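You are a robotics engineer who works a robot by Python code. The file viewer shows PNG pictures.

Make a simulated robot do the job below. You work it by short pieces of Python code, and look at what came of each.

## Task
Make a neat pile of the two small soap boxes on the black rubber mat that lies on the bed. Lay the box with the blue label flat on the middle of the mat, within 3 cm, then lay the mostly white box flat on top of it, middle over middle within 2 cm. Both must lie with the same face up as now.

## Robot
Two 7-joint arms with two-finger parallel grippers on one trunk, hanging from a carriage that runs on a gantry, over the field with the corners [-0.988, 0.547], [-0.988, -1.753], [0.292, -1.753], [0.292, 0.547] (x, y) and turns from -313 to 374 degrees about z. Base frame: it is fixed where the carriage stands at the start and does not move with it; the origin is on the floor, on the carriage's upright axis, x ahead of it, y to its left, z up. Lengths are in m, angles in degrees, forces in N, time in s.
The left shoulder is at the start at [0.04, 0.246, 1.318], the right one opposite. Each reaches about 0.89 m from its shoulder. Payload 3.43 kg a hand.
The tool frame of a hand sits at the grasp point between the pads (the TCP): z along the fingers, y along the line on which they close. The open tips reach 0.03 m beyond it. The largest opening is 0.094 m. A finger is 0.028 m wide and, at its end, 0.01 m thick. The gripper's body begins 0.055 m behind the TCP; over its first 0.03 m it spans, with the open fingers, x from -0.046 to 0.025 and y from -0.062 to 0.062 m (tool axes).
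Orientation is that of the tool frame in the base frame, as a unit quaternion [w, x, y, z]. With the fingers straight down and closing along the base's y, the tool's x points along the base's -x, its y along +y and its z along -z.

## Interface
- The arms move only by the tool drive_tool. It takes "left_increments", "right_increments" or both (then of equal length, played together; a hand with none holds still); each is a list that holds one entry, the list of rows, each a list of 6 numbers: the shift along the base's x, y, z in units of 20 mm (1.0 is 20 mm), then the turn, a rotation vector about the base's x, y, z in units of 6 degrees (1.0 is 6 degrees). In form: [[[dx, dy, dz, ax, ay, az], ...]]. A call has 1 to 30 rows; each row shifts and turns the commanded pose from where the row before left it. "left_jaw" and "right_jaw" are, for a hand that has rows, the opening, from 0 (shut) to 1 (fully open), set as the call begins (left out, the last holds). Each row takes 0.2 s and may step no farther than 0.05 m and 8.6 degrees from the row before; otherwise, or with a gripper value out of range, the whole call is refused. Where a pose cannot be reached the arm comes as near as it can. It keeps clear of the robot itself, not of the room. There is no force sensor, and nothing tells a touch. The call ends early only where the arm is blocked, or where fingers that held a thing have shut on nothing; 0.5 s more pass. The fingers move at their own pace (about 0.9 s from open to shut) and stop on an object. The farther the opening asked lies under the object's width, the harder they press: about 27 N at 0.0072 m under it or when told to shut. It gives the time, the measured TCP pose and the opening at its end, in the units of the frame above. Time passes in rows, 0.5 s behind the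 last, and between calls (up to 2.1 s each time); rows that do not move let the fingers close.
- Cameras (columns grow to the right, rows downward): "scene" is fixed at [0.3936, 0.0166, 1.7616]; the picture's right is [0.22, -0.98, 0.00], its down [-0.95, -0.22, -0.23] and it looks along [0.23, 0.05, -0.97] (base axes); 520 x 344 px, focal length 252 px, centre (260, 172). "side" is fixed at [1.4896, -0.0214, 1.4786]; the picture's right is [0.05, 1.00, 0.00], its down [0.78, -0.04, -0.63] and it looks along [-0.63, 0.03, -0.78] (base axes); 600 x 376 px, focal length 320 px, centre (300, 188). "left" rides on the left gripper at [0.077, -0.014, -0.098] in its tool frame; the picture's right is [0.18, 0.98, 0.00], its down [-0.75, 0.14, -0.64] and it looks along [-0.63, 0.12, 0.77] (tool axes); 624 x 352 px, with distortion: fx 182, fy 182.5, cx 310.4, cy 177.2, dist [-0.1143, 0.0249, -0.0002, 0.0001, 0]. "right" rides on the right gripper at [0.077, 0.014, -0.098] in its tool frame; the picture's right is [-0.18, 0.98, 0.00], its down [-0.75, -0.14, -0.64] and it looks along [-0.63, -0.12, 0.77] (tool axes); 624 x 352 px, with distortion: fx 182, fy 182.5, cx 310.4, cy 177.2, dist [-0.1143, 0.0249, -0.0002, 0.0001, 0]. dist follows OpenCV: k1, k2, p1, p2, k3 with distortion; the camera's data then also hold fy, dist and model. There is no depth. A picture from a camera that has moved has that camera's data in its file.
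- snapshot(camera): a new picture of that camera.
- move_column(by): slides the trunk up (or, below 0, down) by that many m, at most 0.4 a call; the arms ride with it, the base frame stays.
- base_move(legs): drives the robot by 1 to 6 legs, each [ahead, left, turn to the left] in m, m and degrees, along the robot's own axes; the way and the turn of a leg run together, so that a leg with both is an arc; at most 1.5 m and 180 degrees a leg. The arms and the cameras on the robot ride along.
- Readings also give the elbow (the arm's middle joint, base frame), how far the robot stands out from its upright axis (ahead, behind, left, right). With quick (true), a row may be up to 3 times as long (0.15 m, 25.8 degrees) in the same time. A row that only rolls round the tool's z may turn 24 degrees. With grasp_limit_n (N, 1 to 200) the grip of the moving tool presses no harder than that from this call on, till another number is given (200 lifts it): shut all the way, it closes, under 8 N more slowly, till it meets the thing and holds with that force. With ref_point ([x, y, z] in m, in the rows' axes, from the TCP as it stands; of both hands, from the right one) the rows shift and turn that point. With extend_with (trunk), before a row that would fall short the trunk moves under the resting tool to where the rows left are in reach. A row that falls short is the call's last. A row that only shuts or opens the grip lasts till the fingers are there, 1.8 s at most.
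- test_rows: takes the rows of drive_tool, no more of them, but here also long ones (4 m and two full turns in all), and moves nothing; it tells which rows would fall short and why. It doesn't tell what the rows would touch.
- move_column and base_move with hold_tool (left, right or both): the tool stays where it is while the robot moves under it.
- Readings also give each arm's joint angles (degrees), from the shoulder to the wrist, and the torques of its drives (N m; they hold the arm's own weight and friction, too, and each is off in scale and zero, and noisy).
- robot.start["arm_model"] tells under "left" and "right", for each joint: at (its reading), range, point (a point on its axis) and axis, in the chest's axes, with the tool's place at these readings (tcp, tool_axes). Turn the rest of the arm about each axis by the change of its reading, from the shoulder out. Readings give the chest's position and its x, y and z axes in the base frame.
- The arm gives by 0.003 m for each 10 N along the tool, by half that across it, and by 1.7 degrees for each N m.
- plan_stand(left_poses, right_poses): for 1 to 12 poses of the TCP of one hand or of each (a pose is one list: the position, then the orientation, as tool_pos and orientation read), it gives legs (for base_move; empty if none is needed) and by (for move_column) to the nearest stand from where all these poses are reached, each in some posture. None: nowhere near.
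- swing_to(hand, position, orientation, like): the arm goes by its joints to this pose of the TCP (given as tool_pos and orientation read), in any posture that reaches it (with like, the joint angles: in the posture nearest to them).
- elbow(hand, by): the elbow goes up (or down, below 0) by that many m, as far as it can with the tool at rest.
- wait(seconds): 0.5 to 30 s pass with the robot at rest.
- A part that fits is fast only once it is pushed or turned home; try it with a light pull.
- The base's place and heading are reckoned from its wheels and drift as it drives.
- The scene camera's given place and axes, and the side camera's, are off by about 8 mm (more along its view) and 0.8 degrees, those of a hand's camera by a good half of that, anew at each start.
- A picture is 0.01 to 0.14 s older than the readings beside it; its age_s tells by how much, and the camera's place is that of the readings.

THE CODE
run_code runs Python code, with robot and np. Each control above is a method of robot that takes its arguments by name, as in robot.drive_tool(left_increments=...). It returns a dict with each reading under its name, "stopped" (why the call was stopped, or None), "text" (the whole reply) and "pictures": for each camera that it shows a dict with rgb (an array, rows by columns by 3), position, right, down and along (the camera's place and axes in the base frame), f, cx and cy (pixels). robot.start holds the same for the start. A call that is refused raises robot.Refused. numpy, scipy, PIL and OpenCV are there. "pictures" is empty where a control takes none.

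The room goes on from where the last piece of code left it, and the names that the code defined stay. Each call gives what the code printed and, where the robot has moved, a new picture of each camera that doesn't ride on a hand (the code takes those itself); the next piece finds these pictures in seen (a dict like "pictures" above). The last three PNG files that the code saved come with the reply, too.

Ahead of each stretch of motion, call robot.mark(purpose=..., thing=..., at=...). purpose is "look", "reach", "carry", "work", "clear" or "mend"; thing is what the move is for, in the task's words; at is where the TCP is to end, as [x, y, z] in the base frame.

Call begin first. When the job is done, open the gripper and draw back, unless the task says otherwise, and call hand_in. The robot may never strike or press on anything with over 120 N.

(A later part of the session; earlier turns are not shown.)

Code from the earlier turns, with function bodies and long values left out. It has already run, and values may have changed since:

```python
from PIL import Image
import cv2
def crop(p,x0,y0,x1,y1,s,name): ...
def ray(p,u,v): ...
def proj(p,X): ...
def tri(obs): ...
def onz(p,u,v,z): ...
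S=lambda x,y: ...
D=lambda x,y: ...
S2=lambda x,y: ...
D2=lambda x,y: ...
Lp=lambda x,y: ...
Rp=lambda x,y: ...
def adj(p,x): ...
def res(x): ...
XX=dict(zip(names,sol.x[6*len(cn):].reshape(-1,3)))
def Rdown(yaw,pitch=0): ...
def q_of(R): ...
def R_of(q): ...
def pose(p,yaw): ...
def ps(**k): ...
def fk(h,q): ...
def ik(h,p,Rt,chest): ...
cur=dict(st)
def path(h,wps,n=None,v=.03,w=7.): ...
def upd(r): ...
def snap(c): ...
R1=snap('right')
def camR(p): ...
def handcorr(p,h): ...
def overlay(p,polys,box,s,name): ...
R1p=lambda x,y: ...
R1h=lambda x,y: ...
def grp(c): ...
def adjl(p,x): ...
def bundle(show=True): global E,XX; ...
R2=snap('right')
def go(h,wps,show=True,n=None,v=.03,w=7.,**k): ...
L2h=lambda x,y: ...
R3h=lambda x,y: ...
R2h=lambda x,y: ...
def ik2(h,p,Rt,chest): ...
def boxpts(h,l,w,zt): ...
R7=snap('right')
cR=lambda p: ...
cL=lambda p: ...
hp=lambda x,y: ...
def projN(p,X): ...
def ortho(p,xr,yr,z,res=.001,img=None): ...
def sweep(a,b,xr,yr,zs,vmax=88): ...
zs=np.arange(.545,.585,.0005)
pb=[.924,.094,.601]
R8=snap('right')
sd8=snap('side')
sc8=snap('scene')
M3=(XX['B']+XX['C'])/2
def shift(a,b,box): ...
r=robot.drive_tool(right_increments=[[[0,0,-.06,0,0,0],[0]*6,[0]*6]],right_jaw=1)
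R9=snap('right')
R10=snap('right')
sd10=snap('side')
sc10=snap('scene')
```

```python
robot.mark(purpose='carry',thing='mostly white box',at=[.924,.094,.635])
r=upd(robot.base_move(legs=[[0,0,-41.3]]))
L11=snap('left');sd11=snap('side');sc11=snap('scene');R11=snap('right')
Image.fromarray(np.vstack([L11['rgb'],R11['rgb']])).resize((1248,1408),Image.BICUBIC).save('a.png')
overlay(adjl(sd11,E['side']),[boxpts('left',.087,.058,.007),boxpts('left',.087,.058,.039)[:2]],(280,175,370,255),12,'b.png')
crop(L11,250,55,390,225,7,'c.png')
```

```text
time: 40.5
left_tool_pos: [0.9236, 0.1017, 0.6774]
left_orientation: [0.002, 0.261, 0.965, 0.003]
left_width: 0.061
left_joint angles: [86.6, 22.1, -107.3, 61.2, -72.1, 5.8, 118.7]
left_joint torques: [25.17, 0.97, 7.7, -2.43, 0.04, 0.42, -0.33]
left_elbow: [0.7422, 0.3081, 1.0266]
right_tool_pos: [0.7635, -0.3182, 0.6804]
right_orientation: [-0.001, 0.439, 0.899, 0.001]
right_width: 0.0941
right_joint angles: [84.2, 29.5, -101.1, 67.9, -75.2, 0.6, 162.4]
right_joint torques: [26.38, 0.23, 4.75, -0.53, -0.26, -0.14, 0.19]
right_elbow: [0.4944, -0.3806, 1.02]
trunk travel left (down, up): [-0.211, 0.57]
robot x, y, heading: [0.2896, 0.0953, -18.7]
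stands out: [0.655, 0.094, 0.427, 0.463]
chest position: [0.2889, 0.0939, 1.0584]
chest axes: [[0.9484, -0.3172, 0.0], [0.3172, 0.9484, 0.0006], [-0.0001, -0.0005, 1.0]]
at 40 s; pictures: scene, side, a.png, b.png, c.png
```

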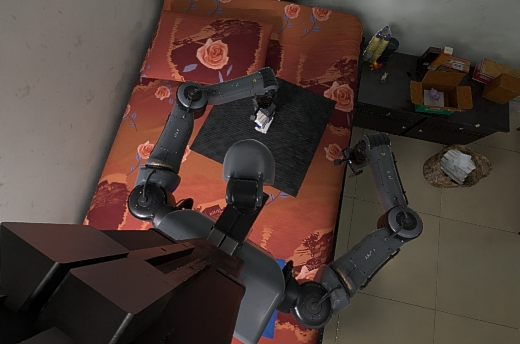

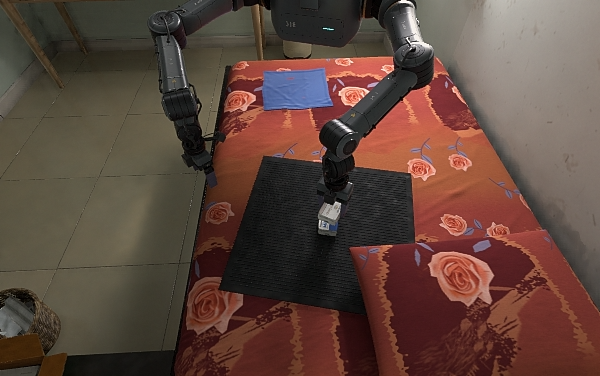

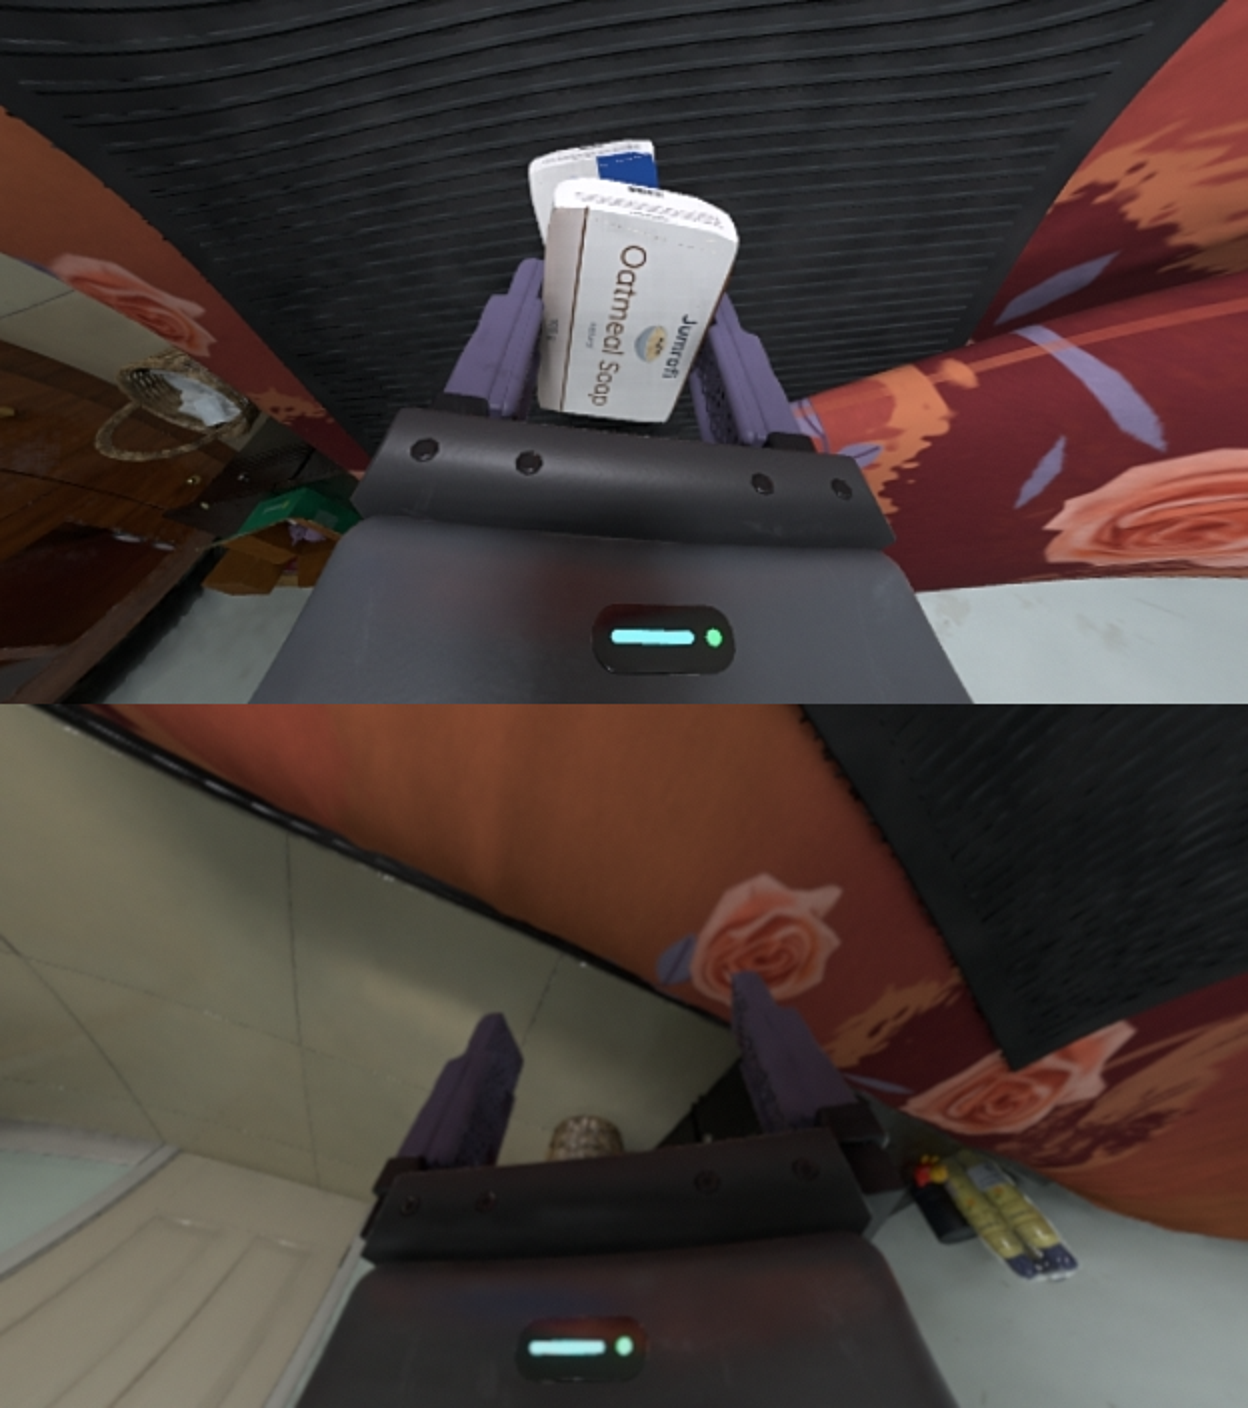

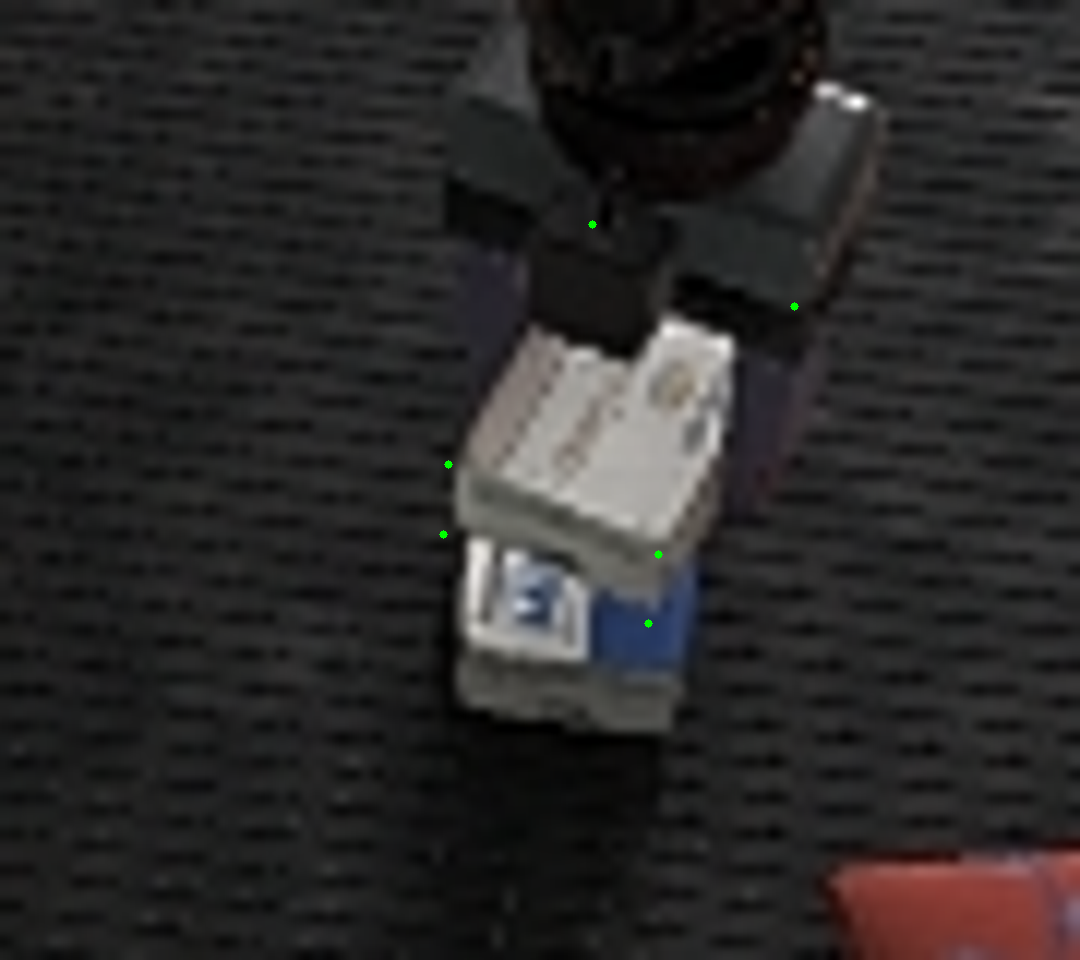

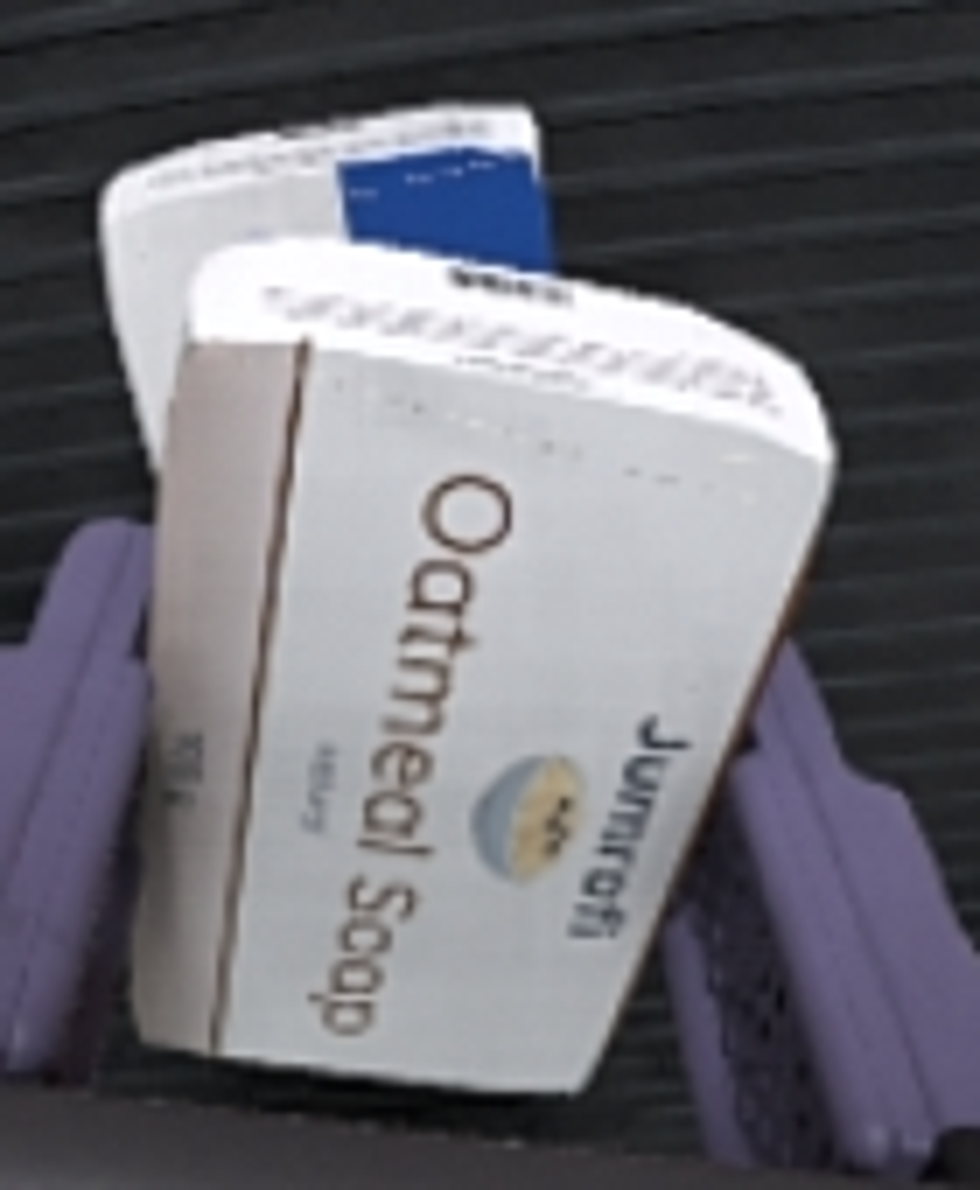

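```python
Lc=cL(L11);cp=lambda x,y:(250+x/7-.5,55+y/7-.5)
Rt=R_of(cur['left_orientation']);pt=np.array(cur['left_tool_pos'])
Rb=Rdown(-11.5);pb0=np.array([.9243,.094,.596])
for n,xy in dict(nr=(103,222),nm=(336,163),nl=(538,155),r=(155,470),l=(555,270)).items():
    X=onz(Lc,*cp(*xy),.596);print(n,X,Rb.inv().apply(X-pb0))
for n,xy in dict(nr=(187,345),nl=(833,462),fr=(140,1040),fl=(582,1092)).items():
    X=onz(Lc,*cp(*xy),pt[2]-.007);print('w',n,Rt.inv().apply(X-pt))
print('drop',tri([(cR(R9),*hp(650,321)),(cR(R10),*hp(653,946))]))
for n,xy in dict(nr=(557,890),nm=(624,882),nl=(678,876),fr=(594,1040),fm=(650,1037),fl=(691,1028)).items():
    X=onz(cR(R10),*hp(*xy),.596);print('R10',n,Rb.inv().apply(X-pb0))
print(sweep(cR(R9),cR(R10),(.895,.955),(.075,.113),np.arange(.58,.61,.0005),vmax=215))
print(sweep(cR(R1),cR(R2),(.39,.45),(-.185,-.145),np.arange(.58,.61,.0005),vmax=215))
```

```text
nr [0.8756 0.0756 0.596 ] [ 0.0441 -0.0277  0.    ]
nm [0.8797 0.1077 0.596 ] [0.0465 0.0045 0.    ]
nl [0.8875 0.1329 0.596 ] [0.0438 0.0308 0.    ]
r [0.9101 0.0663 0.596 ] [ 0.0084 -0.0299  0.    ]
l [0.9025 0.1309 0.596 ] [0.0287 0.0318 0.    ]
w nr [ 0.0394 -0.0258  0.0067]
w nl [0.0399 0.0314 0.0071]
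w fr [-0.0477 -0.0255  0.0069]
w fl [-0.0476  0.032   0.0073]
drop (array([0.9174, 0.1106, 0.5943]), [array([-0.3, -0. ]), array([ 0.2, -0. ])])
R10 nr [ 0.0475 -0.0269  0.    ]
R10 nm [0.0451 0.0053 0.    ]
R10 nl [0.0434 0.0309 0.    ]
R10 fr [-0.0433 -0.0295  0.    ]
R10 fm [-0.0474  0.0053  0.    ]
R10 fl [-0.0452  0.031   0.    ]
(np.float64(0.5955), np.float64(0.98), 2020)
(np.float64(0.597), np.float64(0.84), 1940)
at 40 s; pictures: none, as the robot has not moved
```

```python
pw=[.921,.094,.634]
robot.mark(purpose='carry',thing='mostly white box',at=pw)
go('left',[([.921,.094,.648],Rdown(-11.5)),(pw,Rdown(-11.5))],n=7,v=.012)
L12=snap('left');sd12=snap('side');sc12=snap('scene')
crop(L12,250,55,390,225,7,'a.png')
crop(sd12,295,185,365,250,14,'b.png');crop(sc12,235,95,295,145,16,'c.png')
for bx in((280,100,360,150),(275,150,345,208)):print(shift(L11,L12,bx))
print(sweep(cL(L11),cL(L12),(.81,.87),(.0,.2),zs,vmax=66))
```

```text
7 rows None {'left_tool_pos': [0.9222, 0.0944, 0.6385], 'left_orientation': [0.0, 0.101, 0.995, -0.002], 'left_width': 0.0612, 'left_joint angles': [80.6, 19.7, -103.9, 55.1, -70.8, 2.4, 133.9], 'left_joint torques': [18.7, 0.75, 4.59, -2.8, 1.03, -0.41, -0.28], 'left_elbow': [0.74, 0.2926, 0.9996]} [0.2889, 0.0936, 1.0588]
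((0.012024803488053237, -0.0247718693352752), 0.9975115758180618)
((0.009585159488423756, -0.00011883566451231786), 0.9754795644018385)
(np.float64(0.5825), np.float64(0.62), 2203)
at 42 s; pictures: scene, side, a.png, b.png, c.png
```

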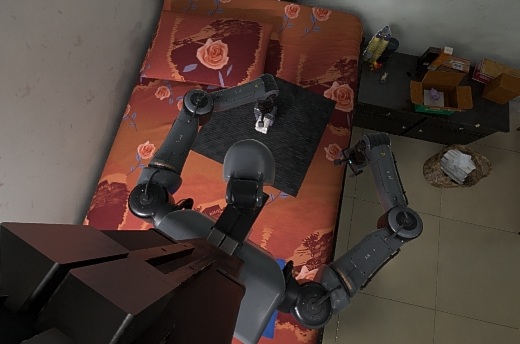

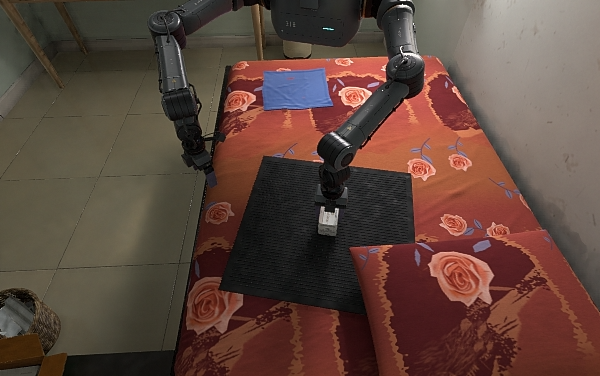

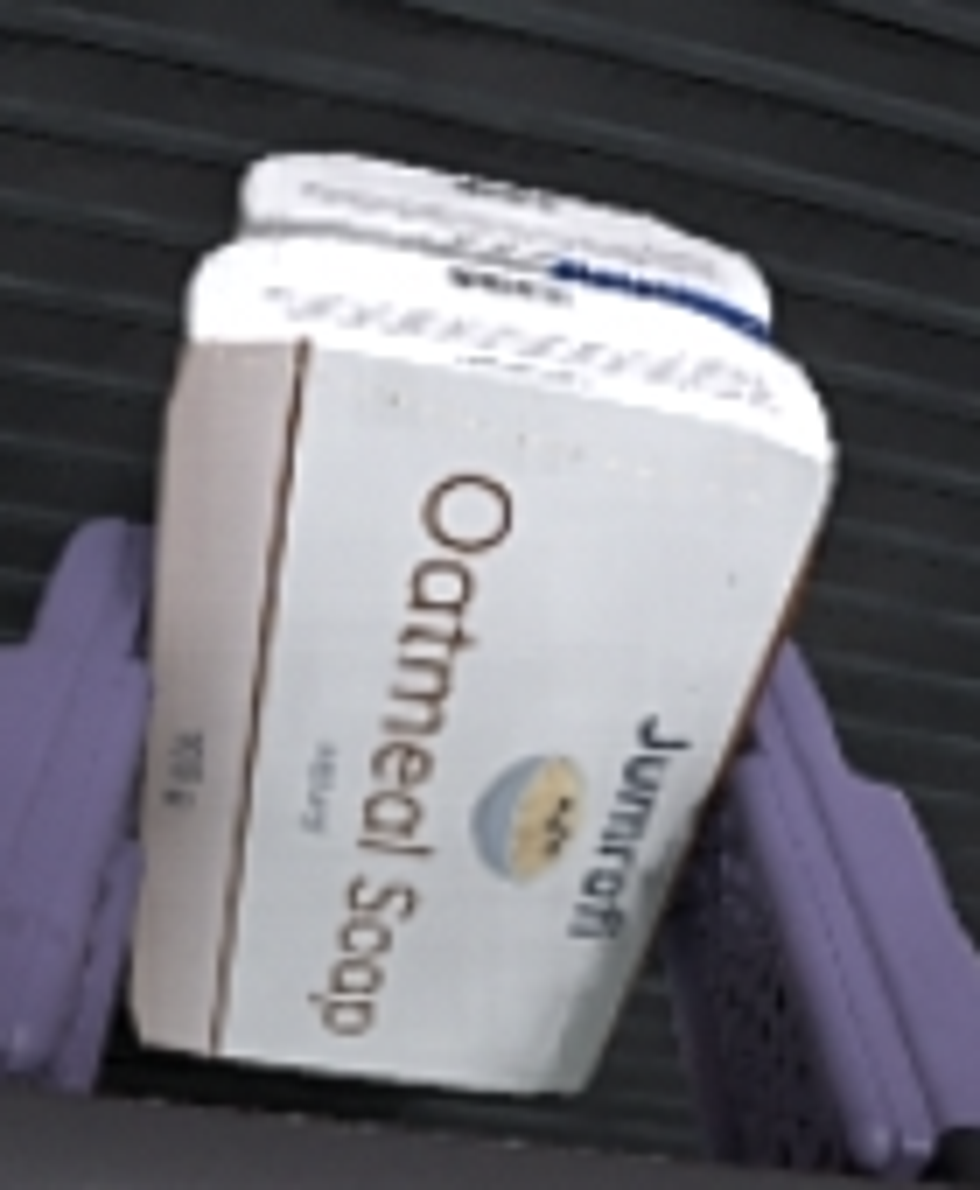

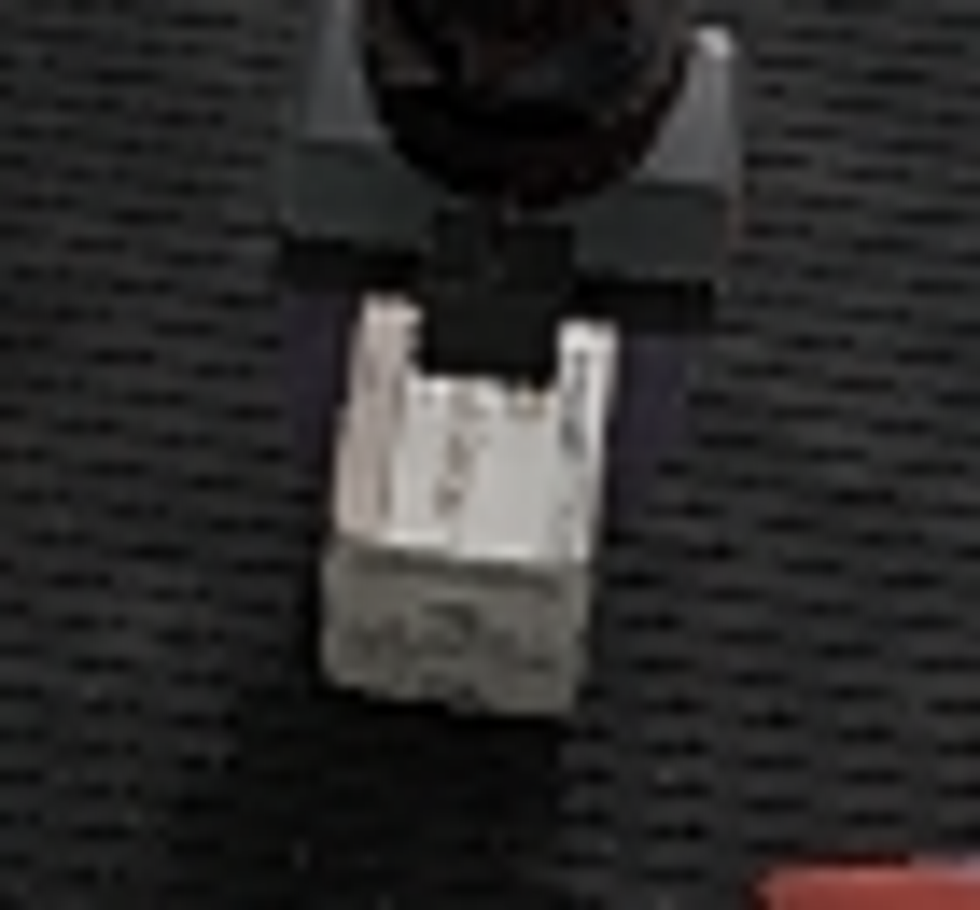

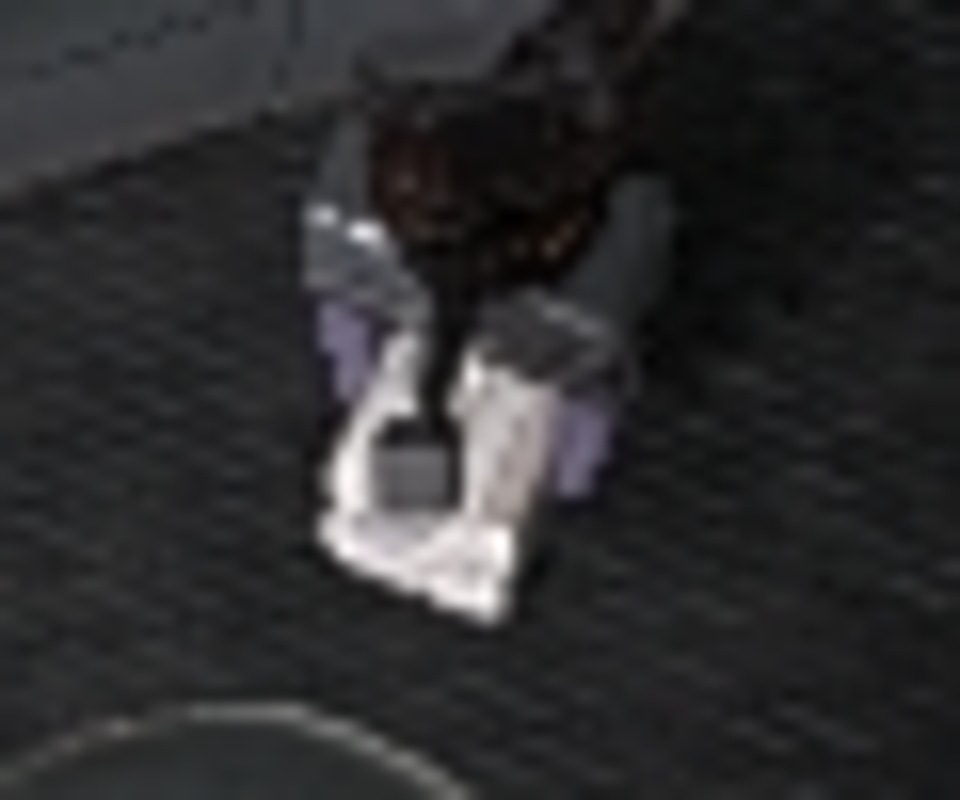

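```python
robot.mark(purpose='clear',thing='mostly white box',at=[.89,.13,.77])
r=robot.drive_tool(left_increments=[[[0,0,.15,0,0,0],[0]*6,[0]*6]],left_jaw=1);cur.update({a:b for a,b in r.items() if a!='pictures'})
print(r['stopped'],r['left_width'],r['left_tool_pos'])
L13=snap('left')
assert r['left_width']>.08
print(ik2('left',[.89,.13,.77],Rdown(-11.5,12),np.array(cur['chest position'])))
go('left',[([.921,.095,.685],Rdown(-11.5)),([.89,.13,.77],Rdown(-18,12))],v=.028)
L14=snap('left');sd14=snap('side');sc14=snap('scene')
Image.fromarray(np.vstack([L13['rgb'],L14['rgb']])).resize((1248,1408),Image.BICUBIC).save('a.png')
overlay(adjl(sd14,E['side']),[[[*M3[:2],.631]]],(295,180,365,245),14,'b.png')
overlay(adjl(sc14,E['scene']),[[[*M3[:2],.631]]],(235,95,295,145),16,'c.png')
```

```text
None 0.094 [0.9226, 0.0945, 0.6365]
(array([ 92.,  10., -99.,  69., -75.,  -4., 138.]), np.float64(0.0), array([0.668, 0.368, 1.066]))
8 rows None {'left_tool_pos': [0.8887, 0.1276, 0.7724], 'left_orientation': [0.104, 0.152, 0.983, -0.015], 'left_width': 0.094, 'left_joint angles': [97.7, 38.7, -105.9, 94.6, -71.9, -5.0, 146.4], 'left_joint torques': [21.63, 0.43, 9.04, -2.34, 0.09, 0.17, -0.25], 'left_elbow': [0.7341, 0.404, 1.0896]} [0.289, 0.094, 1.059]
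at 45 s; pictures: scene, side, a.png, b.png, c.png
```

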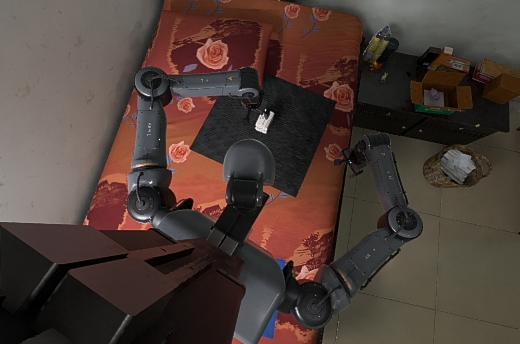

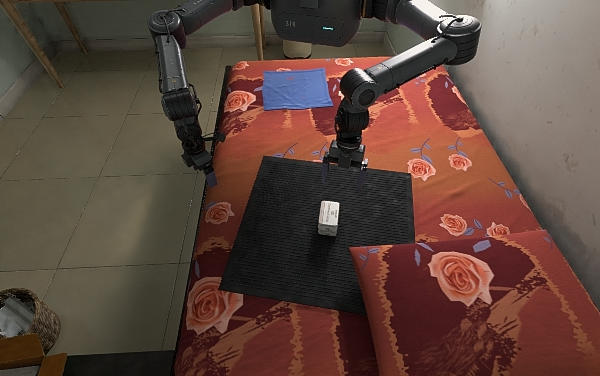

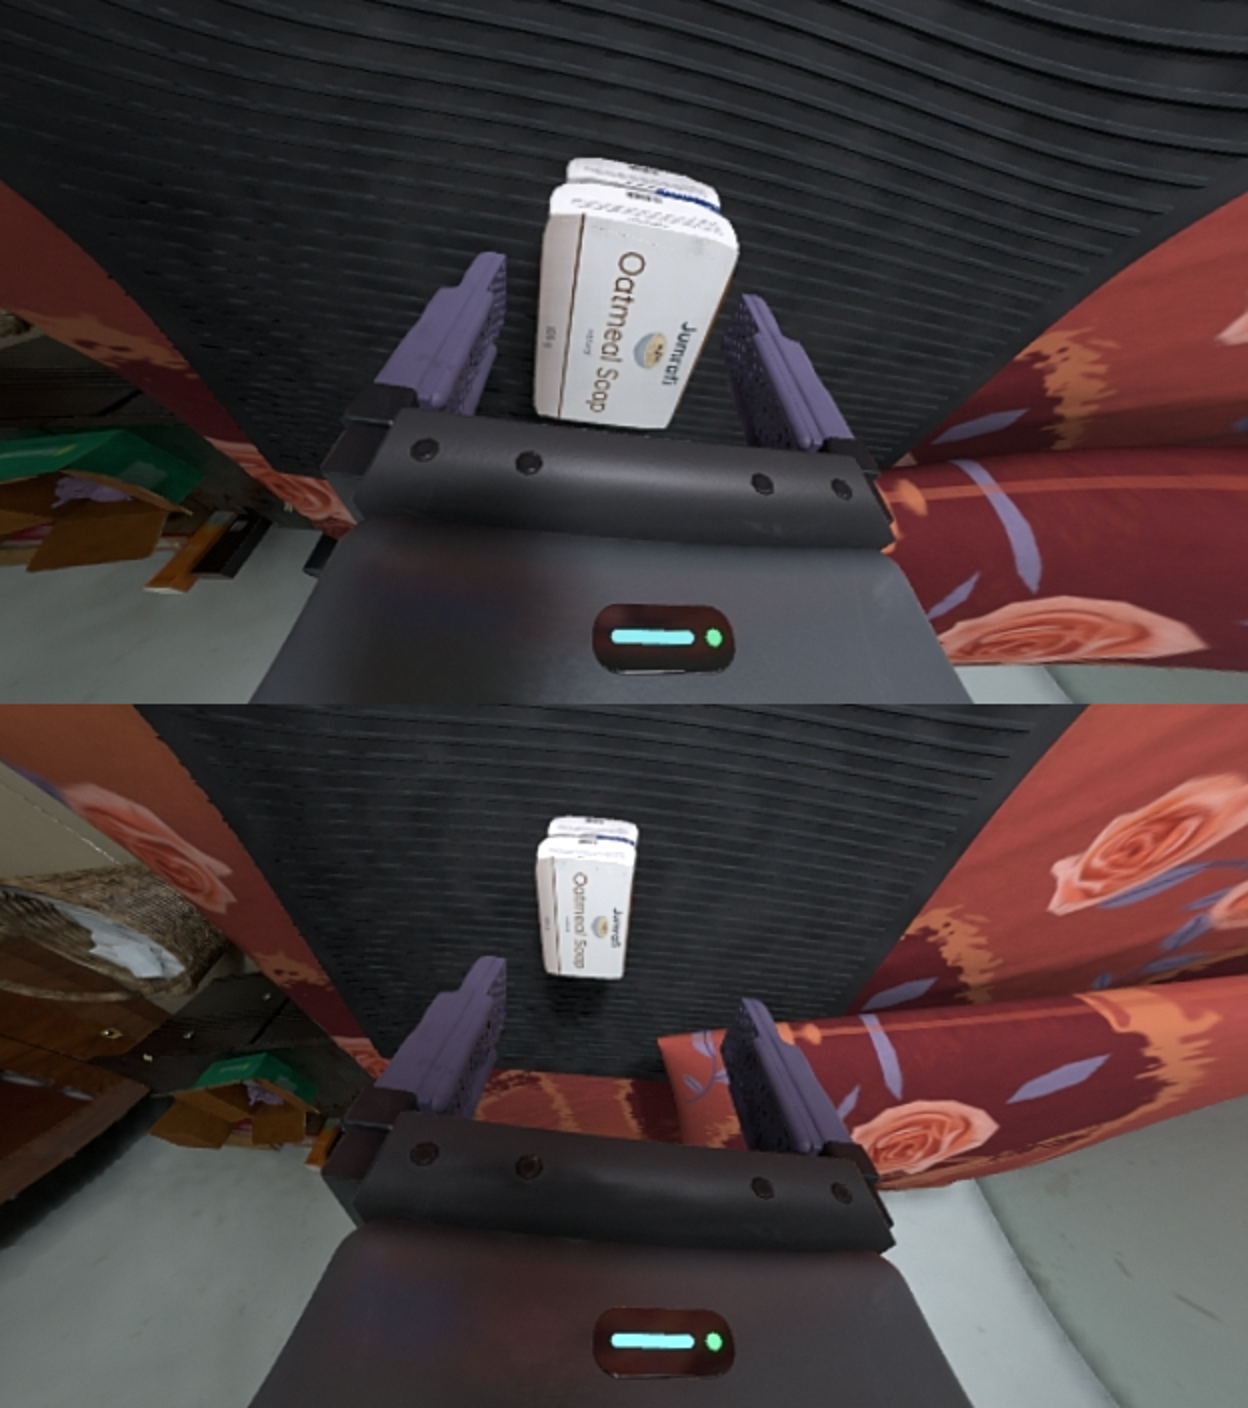

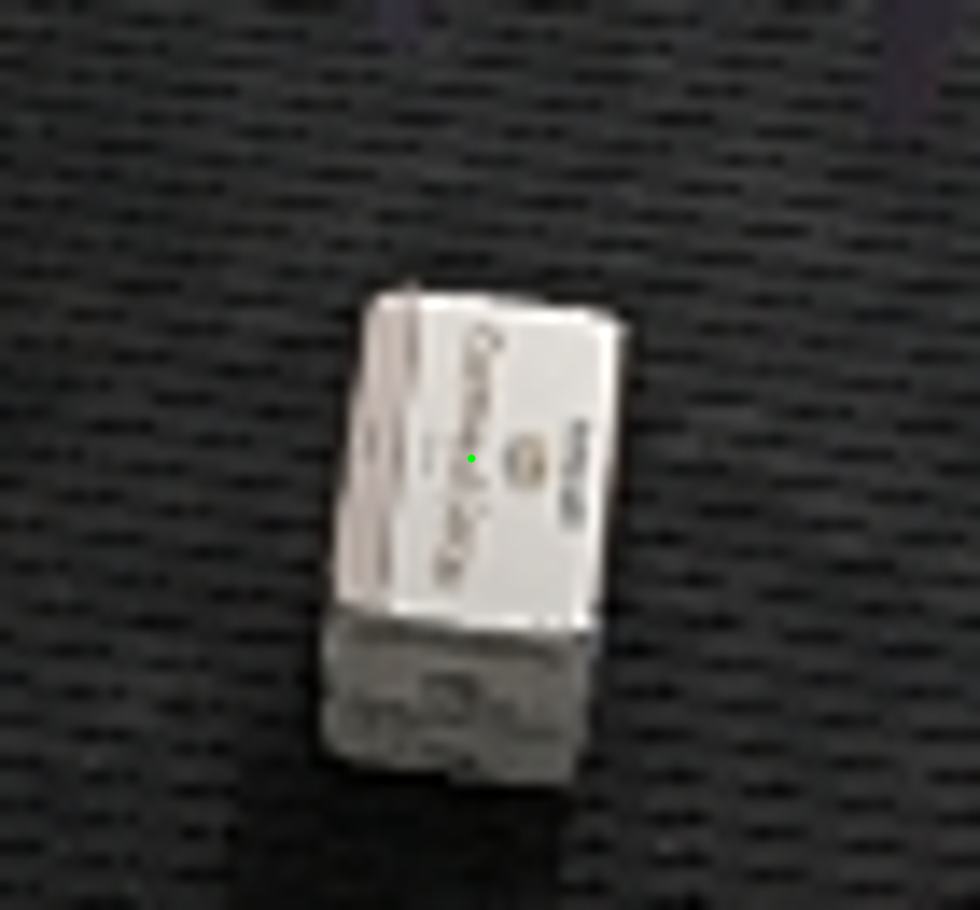

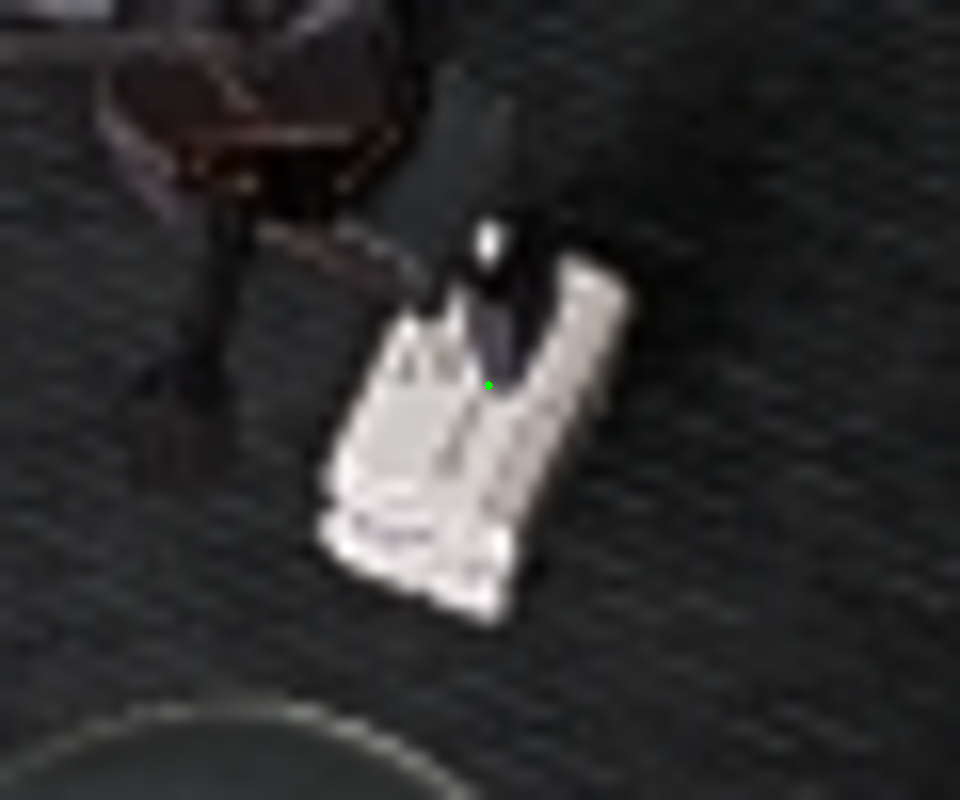

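Request:
hand_in()

```text
Handed in.
```

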